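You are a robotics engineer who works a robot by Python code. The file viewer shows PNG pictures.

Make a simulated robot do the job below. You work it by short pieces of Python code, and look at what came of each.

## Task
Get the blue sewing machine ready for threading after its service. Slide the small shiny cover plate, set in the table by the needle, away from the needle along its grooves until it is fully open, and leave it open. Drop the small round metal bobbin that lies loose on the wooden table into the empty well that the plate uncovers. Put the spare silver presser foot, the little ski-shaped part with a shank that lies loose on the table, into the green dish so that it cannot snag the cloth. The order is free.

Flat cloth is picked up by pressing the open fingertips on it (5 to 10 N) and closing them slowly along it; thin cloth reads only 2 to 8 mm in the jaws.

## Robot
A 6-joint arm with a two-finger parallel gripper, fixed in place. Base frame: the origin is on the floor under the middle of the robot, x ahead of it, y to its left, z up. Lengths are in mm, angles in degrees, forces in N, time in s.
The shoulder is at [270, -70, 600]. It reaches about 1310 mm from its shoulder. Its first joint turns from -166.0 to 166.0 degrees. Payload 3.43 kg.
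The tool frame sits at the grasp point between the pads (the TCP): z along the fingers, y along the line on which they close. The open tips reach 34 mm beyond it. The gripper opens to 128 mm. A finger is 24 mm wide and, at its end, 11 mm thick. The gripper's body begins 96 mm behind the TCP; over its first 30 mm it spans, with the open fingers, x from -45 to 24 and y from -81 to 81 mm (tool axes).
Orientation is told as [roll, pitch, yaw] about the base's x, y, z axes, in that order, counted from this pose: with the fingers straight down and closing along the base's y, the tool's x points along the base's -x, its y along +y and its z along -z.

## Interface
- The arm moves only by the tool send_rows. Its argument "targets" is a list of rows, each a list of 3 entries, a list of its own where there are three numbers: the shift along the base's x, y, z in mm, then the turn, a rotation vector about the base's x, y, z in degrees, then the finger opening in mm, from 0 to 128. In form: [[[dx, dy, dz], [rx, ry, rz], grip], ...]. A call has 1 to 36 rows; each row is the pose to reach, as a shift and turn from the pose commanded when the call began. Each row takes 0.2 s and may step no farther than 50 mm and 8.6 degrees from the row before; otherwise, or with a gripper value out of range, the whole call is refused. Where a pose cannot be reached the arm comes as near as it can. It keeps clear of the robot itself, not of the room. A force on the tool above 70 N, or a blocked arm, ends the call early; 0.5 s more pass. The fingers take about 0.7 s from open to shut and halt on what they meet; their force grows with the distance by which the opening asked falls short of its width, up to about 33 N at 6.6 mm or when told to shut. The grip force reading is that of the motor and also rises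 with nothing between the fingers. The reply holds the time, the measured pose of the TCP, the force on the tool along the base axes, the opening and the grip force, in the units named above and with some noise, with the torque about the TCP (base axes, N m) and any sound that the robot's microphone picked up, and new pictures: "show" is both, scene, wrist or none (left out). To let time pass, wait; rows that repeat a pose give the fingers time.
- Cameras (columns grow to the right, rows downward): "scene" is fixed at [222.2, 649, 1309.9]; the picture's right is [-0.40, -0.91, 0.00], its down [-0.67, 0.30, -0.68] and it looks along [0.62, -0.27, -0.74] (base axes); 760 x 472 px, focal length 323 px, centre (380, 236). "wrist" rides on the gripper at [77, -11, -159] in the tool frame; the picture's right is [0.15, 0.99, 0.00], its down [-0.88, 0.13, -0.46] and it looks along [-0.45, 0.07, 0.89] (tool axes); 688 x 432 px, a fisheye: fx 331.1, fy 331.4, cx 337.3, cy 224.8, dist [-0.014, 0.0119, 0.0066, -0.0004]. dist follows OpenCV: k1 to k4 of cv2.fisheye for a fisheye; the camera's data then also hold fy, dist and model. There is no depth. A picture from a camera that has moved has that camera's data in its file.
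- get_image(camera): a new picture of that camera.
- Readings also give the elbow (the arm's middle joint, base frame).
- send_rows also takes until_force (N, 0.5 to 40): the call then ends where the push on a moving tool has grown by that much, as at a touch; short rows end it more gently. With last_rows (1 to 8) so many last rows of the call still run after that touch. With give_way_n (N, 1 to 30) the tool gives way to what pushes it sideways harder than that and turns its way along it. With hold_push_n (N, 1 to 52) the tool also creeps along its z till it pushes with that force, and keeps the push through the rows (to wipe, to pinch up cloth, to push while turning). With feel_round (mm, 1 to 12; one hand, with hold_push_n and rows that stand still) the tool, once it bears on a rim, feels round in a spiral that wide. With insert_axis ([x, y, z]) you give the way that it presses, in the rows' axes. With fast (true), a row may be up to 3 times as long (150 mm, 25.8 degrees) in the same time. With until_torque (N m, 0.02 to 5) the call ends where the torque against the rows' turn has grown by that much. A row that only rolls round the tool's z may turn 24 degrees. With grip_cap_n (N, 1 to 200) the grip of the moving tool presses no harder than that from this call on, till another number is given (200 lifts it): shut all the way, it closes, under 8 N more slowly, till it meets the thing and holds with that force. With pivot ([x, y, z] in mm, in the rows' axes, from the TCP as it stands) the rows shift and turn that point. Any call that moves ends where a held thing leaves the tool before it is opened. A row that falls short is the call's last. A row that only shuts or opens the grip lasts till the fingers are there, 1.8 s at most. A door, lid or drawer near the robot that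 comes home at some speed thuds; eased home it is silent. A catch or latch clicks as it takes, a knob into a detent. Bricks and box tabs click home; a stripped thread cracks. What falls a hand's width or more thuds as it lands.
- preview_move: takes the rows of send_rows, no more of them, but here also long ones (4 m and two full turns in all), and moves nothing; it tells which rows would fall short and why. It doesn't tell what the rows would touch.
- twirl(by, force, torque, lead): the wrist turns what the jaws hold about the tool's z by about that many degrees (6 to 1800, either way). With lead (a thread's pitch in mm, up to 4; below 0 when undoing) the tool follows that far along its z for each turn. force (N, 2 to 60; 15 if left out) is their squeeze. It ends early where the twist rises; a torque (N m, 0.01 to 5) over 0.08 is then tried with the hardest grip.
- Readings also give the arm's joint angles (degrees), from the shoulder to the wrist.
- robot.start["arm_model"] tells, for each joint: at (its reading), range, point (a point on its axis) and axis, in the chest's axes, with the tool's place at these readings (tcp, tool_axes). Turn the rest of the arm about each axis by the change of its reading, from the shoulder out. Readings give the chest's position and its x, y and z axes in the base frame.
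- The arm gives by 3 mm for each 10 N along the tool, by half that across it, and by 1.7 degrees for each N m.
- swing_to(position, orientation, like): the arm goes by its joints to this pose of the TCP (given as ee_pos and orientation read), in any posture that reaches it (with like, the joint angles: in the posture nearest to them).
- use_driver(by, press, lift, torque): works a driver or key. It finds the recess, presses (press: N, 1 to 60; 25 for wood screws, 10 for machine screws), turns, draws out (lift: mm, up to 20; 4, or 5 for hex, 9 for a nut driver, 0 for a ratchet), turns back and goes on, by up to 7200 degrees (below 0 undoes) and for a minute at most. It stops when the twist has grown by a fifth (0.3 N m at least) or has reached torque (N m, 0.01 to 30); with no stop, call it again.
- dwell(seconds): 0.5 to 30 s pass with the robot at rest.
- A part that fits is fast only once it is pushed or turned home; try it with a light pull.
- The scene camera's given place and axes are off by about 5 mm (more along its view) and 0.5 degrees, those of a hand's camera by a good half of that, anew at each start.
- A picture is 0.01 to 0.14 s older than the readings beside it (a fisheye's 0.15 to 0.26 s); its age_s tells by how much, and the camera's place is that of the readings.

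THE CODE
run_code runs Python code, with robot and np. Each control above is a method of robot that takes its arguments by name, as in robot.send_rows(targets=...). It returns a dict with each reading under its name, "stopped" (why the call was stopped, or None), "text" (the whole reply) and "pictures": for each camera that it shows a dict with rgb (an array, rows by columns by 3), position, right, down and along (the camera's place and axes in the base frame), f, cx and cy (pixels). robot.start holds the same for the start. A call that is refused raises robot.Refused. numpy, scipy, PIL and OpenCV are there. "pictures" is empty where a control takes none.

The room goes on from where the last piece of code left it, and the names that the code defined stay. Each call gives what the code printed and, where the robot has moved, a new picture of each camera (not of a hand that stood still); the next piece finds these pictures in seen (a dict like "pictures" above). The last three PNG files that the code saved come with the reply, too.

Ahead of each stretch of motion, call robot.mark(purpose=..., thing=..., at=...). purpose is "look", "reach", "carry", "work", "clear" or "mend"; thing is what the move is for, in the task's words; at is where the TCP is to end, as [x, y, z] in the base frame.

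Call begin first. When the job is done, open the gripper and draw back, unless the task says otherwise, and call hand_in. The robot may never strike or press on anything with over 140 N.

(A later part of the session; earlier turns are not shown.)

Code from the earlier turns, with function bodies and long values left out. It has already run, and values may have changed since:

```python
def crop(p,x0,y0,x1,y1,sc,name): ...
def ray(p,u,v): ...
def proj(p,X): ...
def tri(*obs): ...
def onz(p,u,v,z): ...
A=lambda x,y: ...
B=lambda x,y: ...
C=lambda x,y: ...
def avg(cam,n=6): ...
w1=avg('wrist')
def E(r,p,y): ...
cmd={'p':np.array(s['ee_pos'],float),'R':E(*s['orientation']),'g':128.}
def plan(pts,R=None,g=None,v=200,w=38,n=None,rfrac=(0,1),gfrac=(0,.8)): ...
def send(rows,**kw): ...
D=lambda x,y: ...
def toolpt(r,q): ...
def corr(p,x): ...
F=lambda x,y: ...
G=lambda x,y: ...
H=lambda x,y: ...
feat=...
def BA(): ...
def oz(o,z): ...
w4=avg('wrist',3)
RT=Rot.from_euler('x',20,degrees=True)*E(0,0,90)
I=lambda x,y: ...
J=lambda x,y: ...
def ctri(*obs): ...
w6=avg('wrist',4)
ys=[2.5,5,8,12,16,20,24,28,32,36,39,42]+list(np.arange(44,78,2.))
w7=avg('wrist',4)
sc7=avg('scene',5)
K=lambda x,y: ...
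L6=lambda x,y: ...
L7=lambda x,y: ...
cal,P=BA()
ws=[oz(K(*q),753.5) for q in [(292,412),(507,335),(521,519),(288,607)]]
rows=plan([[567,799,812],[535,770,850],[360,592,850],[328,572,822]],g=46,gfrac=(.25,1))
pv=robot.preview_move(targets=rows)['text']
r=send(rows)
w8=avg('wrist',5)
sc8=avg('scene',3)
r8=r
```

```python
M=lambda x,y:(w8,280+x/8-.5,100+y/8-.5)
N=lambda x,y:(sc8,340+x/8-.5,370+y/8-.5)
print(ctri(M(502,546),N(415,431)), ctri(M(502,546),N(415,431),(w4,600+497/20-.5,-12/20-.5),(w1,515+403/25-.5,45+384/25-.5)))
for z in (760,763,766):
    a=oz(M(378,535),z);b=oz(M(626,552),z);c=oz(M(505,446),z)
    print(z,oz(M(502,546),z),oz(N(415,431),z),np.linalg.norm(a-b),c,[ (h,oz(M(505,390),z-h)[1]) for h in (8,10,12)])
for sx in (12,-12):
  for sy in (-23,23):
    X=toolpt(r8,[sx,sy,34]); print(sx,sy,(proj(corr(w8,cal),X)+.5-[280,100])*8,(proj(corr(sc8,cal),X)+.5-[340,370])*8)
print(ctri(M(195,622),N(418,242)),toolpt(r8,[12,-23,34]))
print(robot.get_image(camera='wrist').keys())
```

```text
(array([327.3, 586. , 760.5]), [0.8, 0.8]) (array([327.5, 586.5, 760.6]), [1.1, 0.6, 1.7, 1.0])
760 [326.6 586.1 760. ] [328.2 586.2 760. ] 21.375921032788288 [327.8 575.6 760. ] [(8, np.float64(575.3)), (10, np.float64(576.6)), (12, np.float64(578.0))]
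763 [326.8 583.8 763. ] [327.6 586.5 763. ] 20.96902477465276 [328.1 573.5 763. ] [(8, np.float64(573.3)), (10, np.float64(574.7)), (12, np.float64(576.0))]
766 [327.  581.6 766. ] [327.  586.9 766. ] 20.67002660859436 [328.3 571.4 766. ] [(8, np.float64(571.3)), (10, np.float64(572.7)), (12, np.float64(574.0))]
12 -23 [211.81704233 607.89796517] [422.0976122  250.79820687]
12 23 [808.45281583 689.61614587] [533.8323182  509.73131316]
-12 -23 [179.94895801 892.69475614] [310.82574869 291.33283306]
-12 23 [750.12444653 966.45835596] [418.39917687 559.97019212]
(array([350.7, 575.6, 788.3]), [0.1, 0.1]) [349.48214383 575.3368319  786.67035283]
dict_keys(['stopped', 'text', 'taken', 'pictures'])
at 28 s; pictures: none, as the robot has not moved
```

```python
robot.mark(purpose="reach",thing="small round metal bobbin",at=[327,578.5,787])
rows=[[[0,1.5,-6],[0,0,0],46.],[[0,3,-14],[0,0,0],46.],[[0,3.6,-22],[0,0,0],46.],[[0,3.6,-29],[0,0,0],46.]]+[[[0,3.6,-29-2.*i],[0,0,0],46.] for i in range(1,8)]
rows+= [[[0,3.6,-42.],[0,0,0],46.],[[0,3.6,-42.],[0,0,0],0.]]
r=send(rows,until_force=2.0,last_rows=2,grip_cap_n=12)
w9=avg('wrist',5); sc9=avg('scene',3); r9=r
crop(w9,280,130,420,250,8,'a.png'); crop(sc9,340,370,450,472,8,'b.png')
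```

```text
clock: 33.8
ee_pos: [326.6, 574.3, 787.2]
orientation: [0.2, -20.1, 89.9]
contact_force: [-0.4, 0.9, 2.2]
ft_torque: [0.01, 0.01, -0.03]
gripper_width: 19.9
grip_force: 10.5
joint angles: [-84.3, 4.8, 0.0, 107.3, 2.8, 47.9, -7.1]
elbow: [279.4, 21.1, 1166.2]
joints allow a turn about the tool's z of: [180.0, -160.0]
a touch in row 10; it went on from row 12
chest position: [271.0, -0.2, 599.6]
chest axes: [[1.0, 0.0, -0.0011], [0.0, 1.0, -0.0006], [0.0011, 0.0006, 1.0]]
cmd [328.  575.6 780. ] [  0. -20.  90.]
at 34 s; pictures: scene, wrist, a.png, b.png
```

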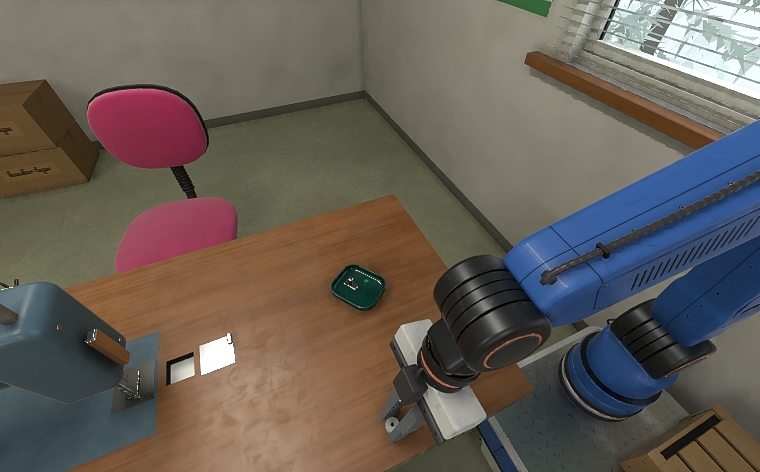

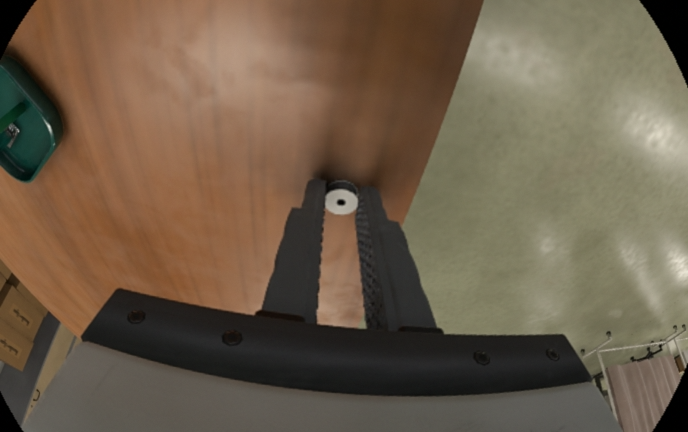

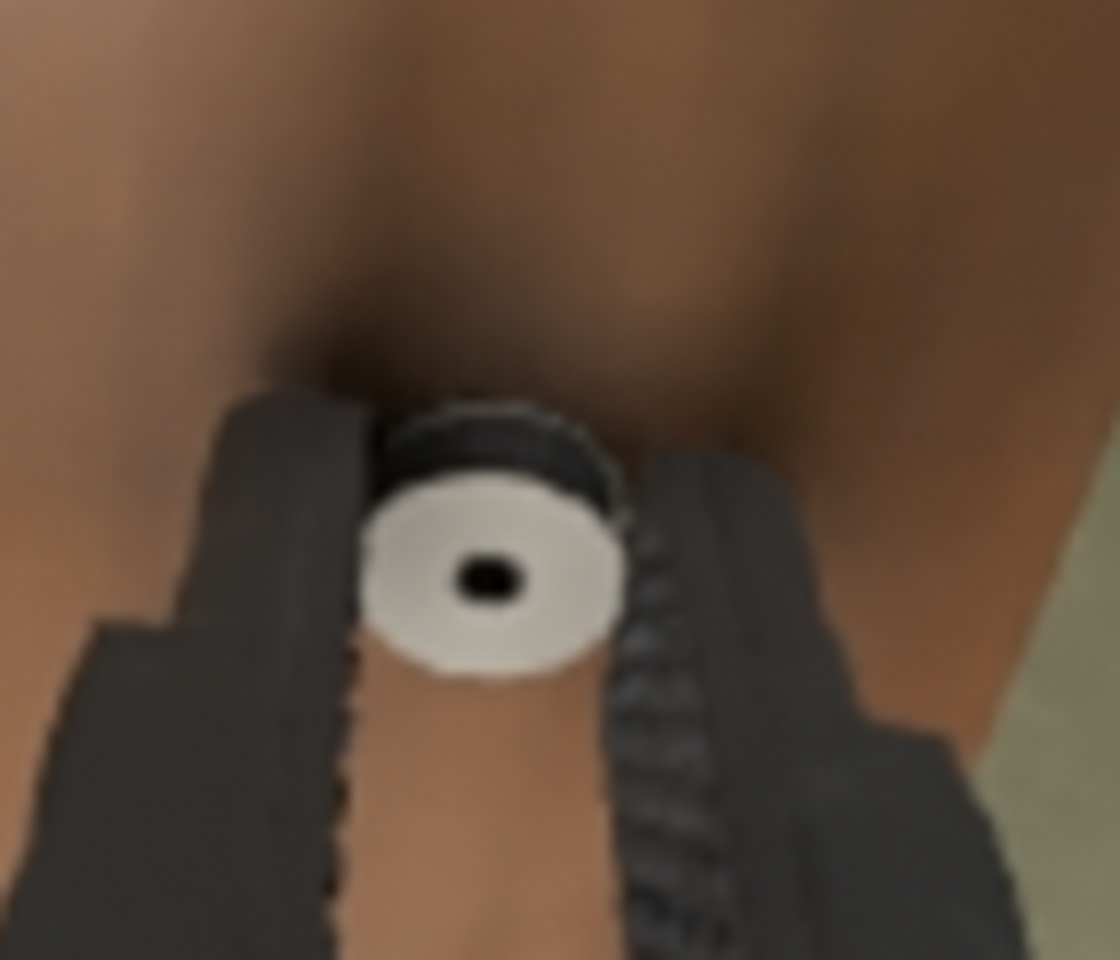

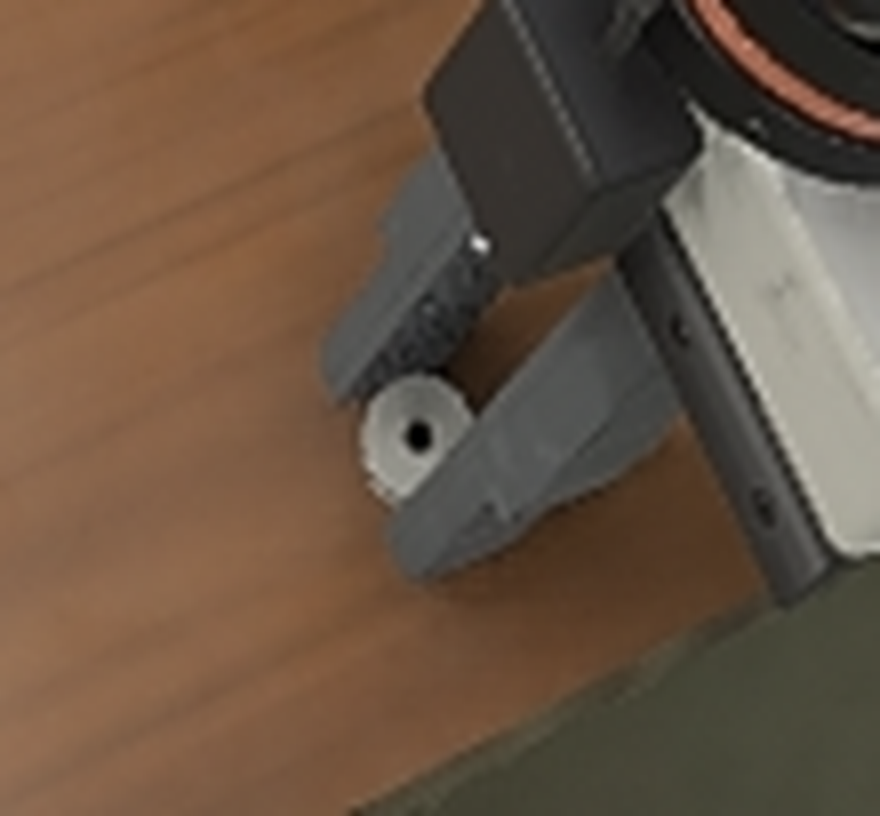

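```python
cmd['p']=np.array([328,575.6,786.])
robot.mark(purpose="carry",thing="bobbin into the empty well",at=[551.5,867.5,788.5])
rows=plan([[329,578,808],[365,625,838],[515,820,836],[550,863,816],[552.7,866.5,801]],v=170)
r=send(rows)
w10=avg('wrist',5); sc10=avg('scene',4); r10=r
crop(w10,270,110,430,250,7,'a.png'); crop(sc10,110,300,250,420,8,'b.png')
```

```text
clock: 37.6
ee_pos: [550.5, 866.7, 801.8]
orientation: [0.2, -20.1, 89.9]
contact_force: [1.2, 0.8, 0.0]
ft_torque: [0.01, -0.04, -0.02]
gripper_width: 19.9
grip_force: 9.5
joint angles: [-71.8, 40.3, 0.0, 51.2, 6.7, 69.4, -19.4]
elbow: [396.5, 317.7, 1006.5]
joints allow a turn about the tool's z of: [190.0, -150.0]
chest position: [270.5, 2.5, 597.5]
chest axes: [[1.0, 0.0, -0.0015], [0.0, 1.0, -0.0022], [0.0015, 0.0022, 1.0]]
cmd [552.7 866.5 801. ] [  0. -20.  90.]
at 38 s; pictures: scene, wrist, a.png, b.png
```

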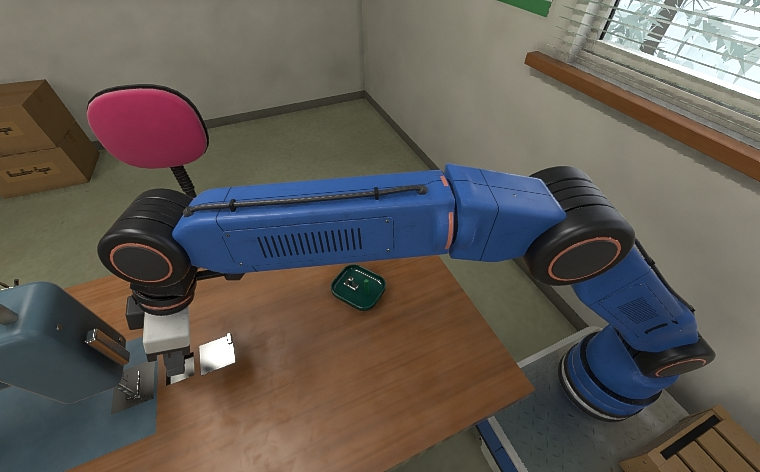

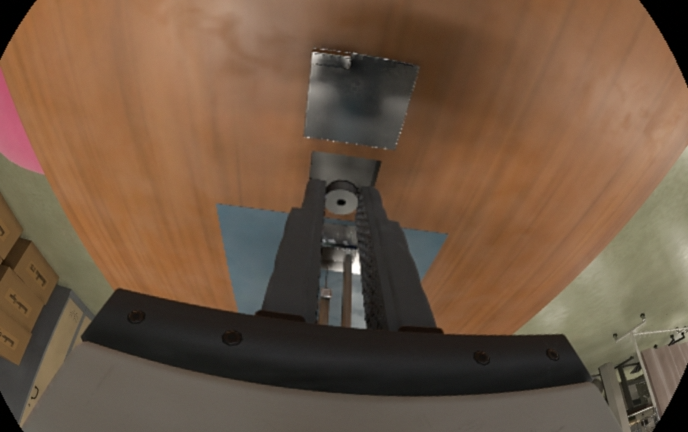

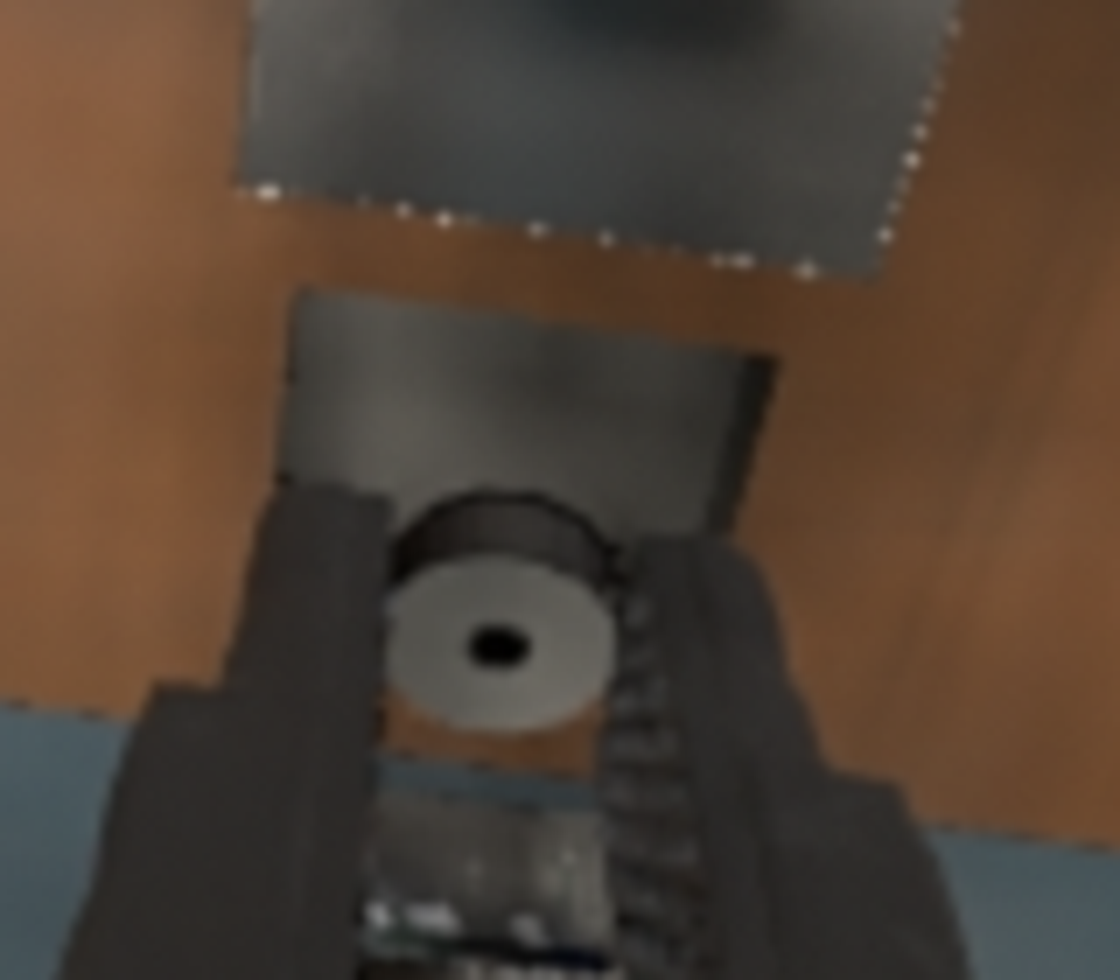

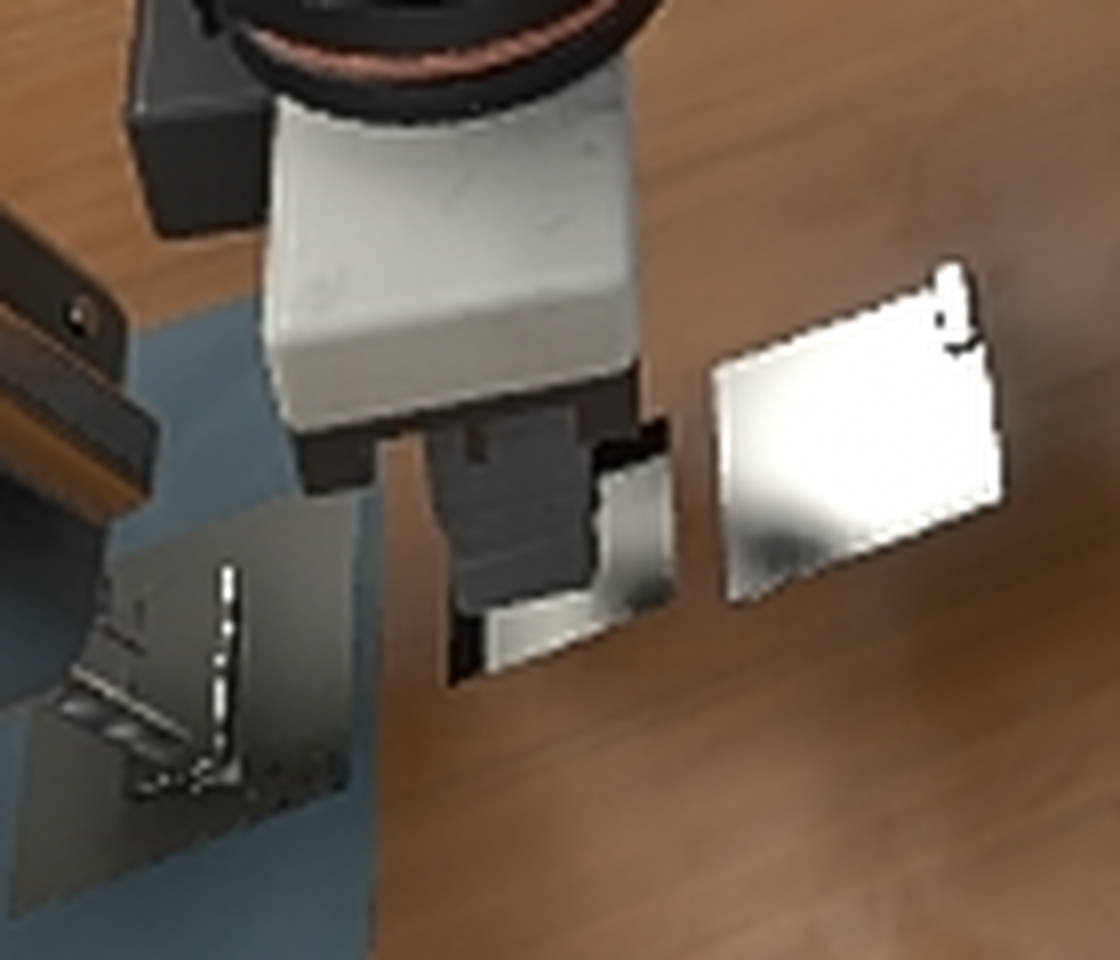

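```python
O=lambda x,y:(w10,270+x/7-.5,110+y/7-.5)
print('well',oz(O(298,288),752.5),oz(O(781,355),752.5),'plate',oz(O(235,190),754),oz(O(876,280),754))
print('bobbin',oz(O(499,647),775.5), 'bed edge',oz(O(490,770),752.5))
print('finger outer',oz(O(255,535),772),oz(O(770,585),772))
```

```text
well [572.5 857.1 752.5] [529.4 857.1 752.5] plate [578.7 846.8 754. ] [523.4 846.6 754. ]
bobbin [551.2 875.4 775.5] bed edge [547.5 914.7 752.5]
finger outer [573.1 869.4 772. ] [529.1 867.3 772. ]
at 38 s; pictures: none, as the robot has not moved
```

```python
robot.mark(purpose="carry",thing="bobbin into the empty well",at=[551,868.5,788.5])
r=send([[[0,.6,-3.5],[0,0,0],0.],[[0,1.3,-8],[0,0,0],0.],[[0,1.5,-11.5],[0,0,0],0.],[[0,1.5,-13.5],[0,0,0],0.],[[0,1.5,-13.5],[0,0,0],32.]])
w11=avg('wrist',4); sc11=avg('scene',3)
crop(w11,270,110,430,250,7,'a.png'); crop(sc11,110,300,250,420,8,'b.png')
```

```text
clock: 39.1
ee_pos: [550.9, 868.7, 787.4]
orientation: [0.2, -20.1, 89.9]
contact_force: [0.7, 0.6, -0.7]
ft_torque: [-0.03, -0.02, 0.01]
gripper_width: 31.9
grip_force: 0.1
joint angles: [-71.7, 40.5, 0.0, 52.2, 6.8, 68.1, -19.6]
elbow: [398.3, 315.1, 1006.9]
joints allow a turn about the tool's z of: [190.0, -150.0]
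chest position: [270.5, 2.5, 597.5]
chest axes: [[1.0, 0.0, -0.0015], [0.0, 1.0, -0.0022], [0.0015, 0.0022, 1.0]]
cmd [552.7 868.  787.5] [  0. -20.  90.]
at 39 s; pictures: scene, wrist, a.png, b.png
```

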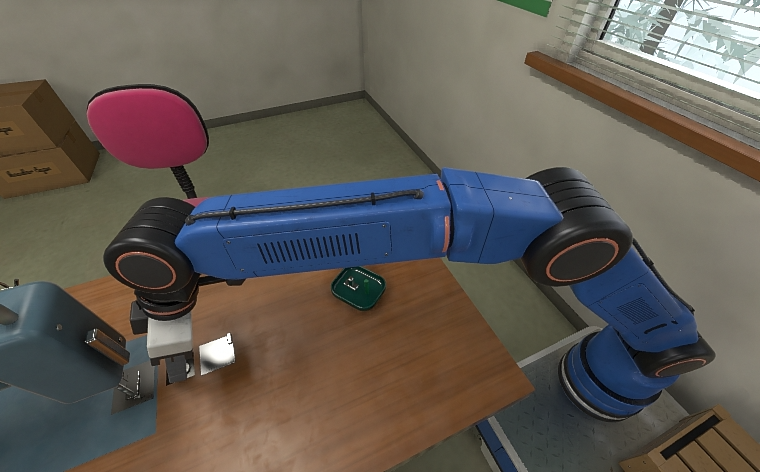

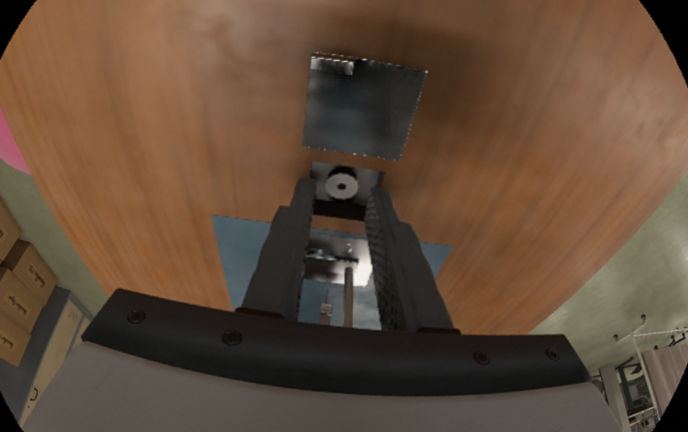

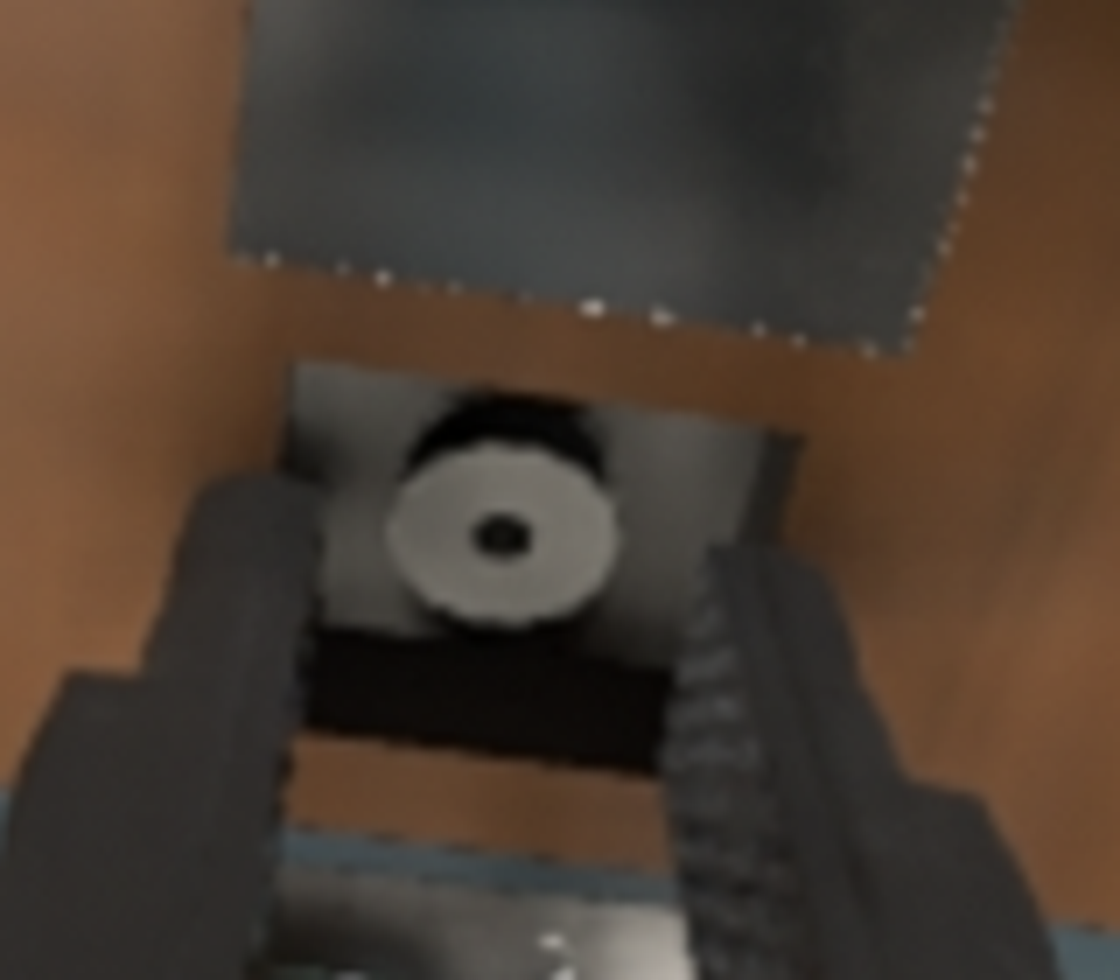

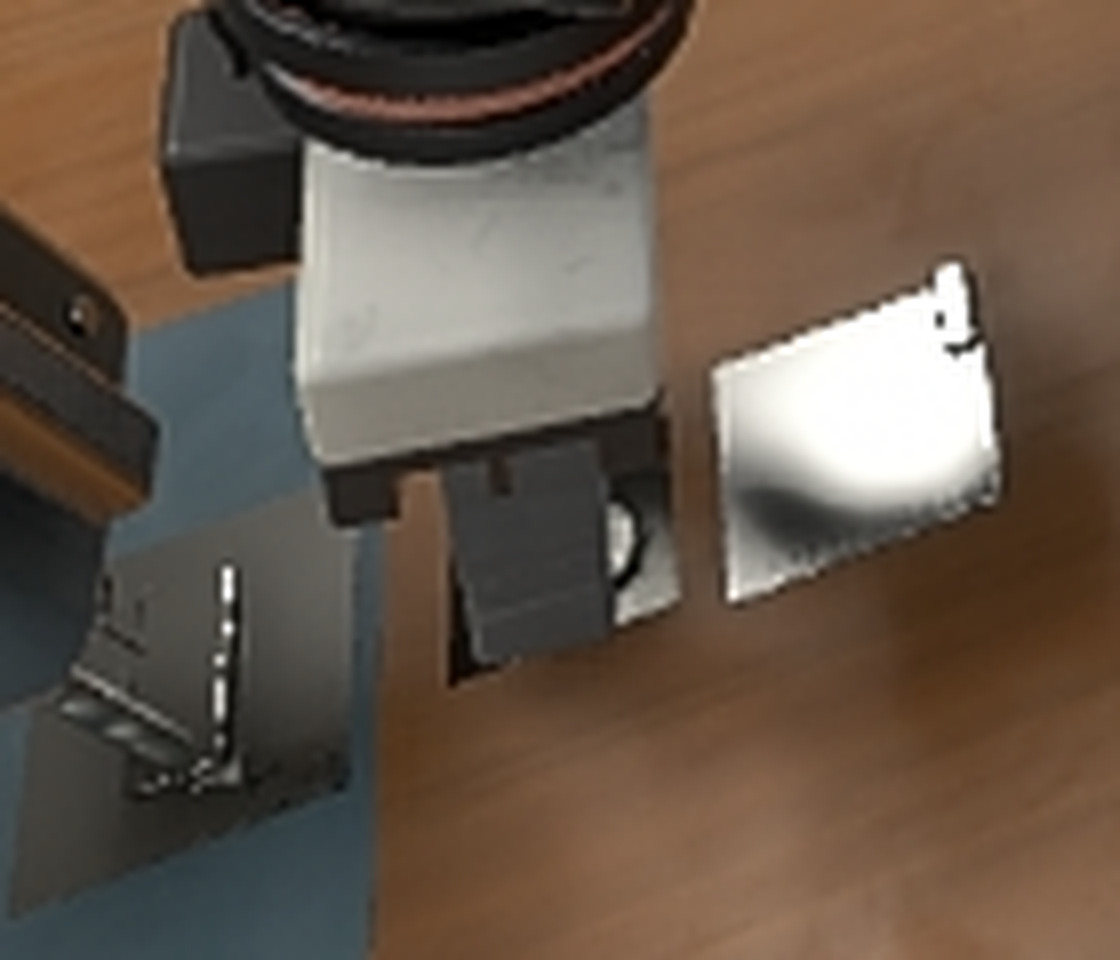

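```python
robot.mark(purpose="clear",thing="bobbin and sewing machine",at=[552,770,930])
rows=plan([[552.7,853,826],[552.7,770,930]],g=128,gfrac=(.25,1))
r=send(rows,grip_cap_n=200)
w12=avg('wrist',3); sc12=avg('scene',4)
crop(sc12,100,250,410,420,4,'a.png'); crop(w12,270,100,430,260,6,'b.png')
```

```text
clock: 40.7
ee_pos: [550.6, 771.4, 930.8]
orientation: [0.3, -20.2, 89.8]
contact_force: [0.4, 0.5, 1.1]
ft_torque: [0.01, -0.04, 0.01]
gripper_width: 127.7
grip_force: 0.0
joint angles: [-69.6, 29.7, 0.0, 54.5, 7.3, 76.9, -20.7]
elbow: [382.8, 232.9, 1075.8]
joints allow a turn about the tool's z of: [190.0, -150.0]
chest position: [270.5, 2.2, 597.5]
chest axes: [[1.0, 0.0003, -0.0014], [-0.0003, 1.0, -0.0016], [0.0014, 0.0016, 1.0]]
cmd [552.7 770.  930. ] [  0. -20.  90.]
at 41 s; pictures: scene, wrist, a.png, b.png
```

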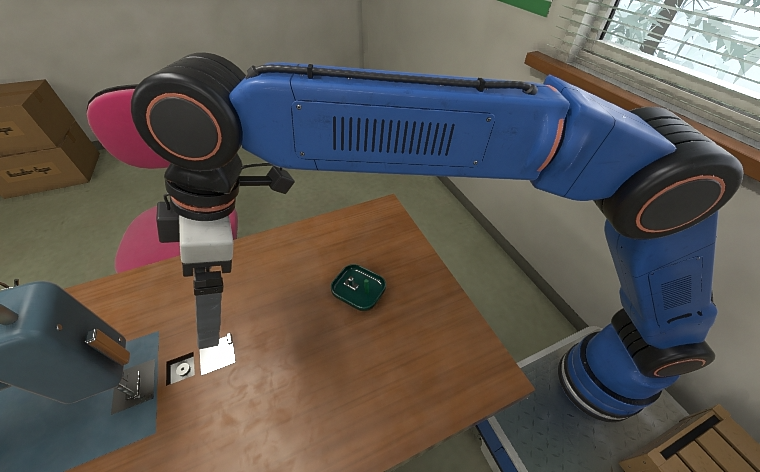

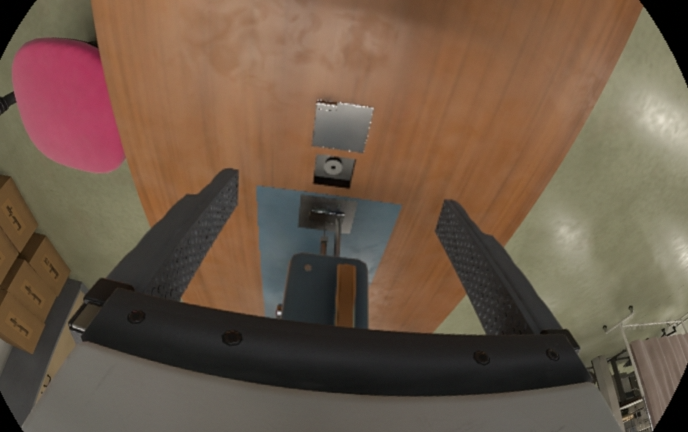

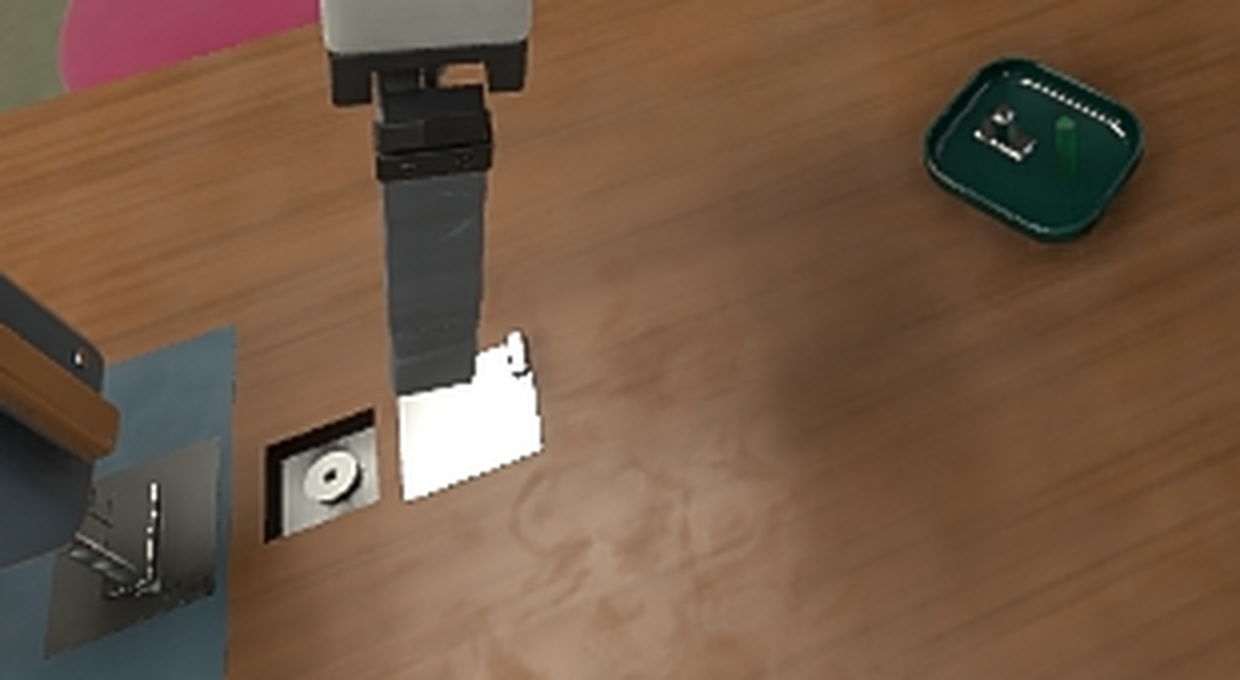

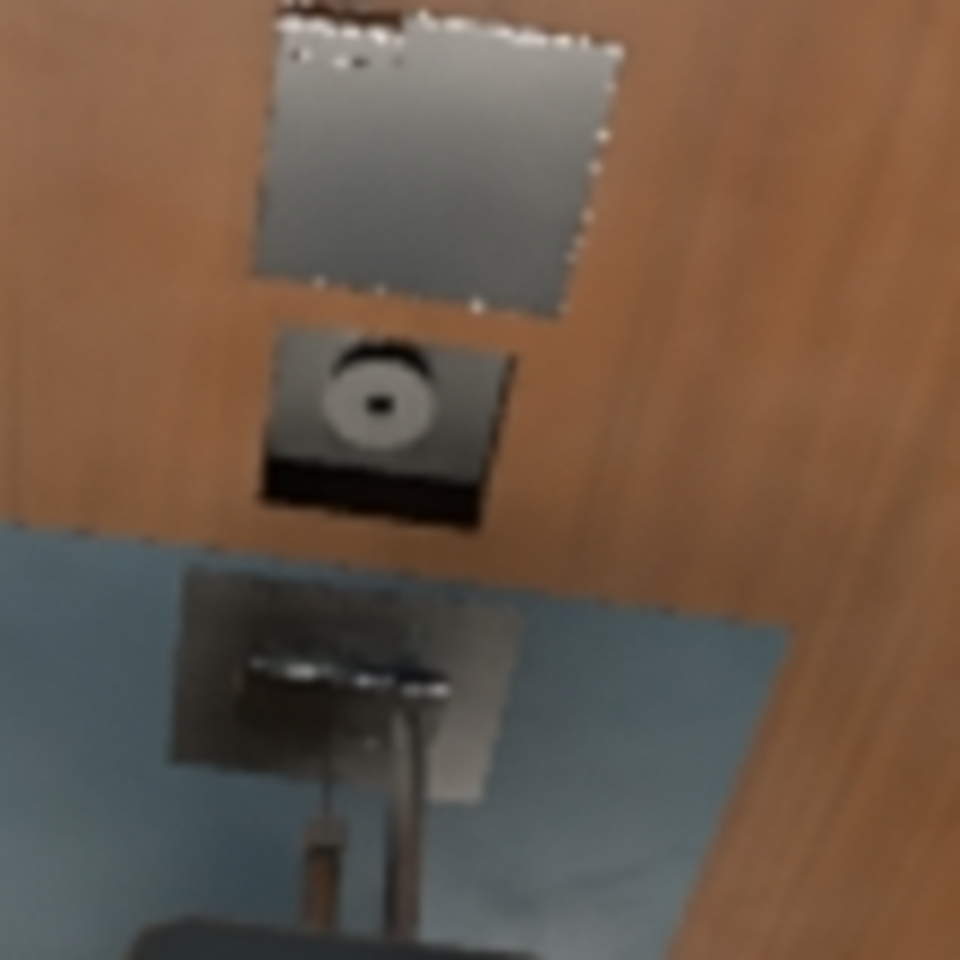

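Request:
hand_in()

```text
Handed in.
```

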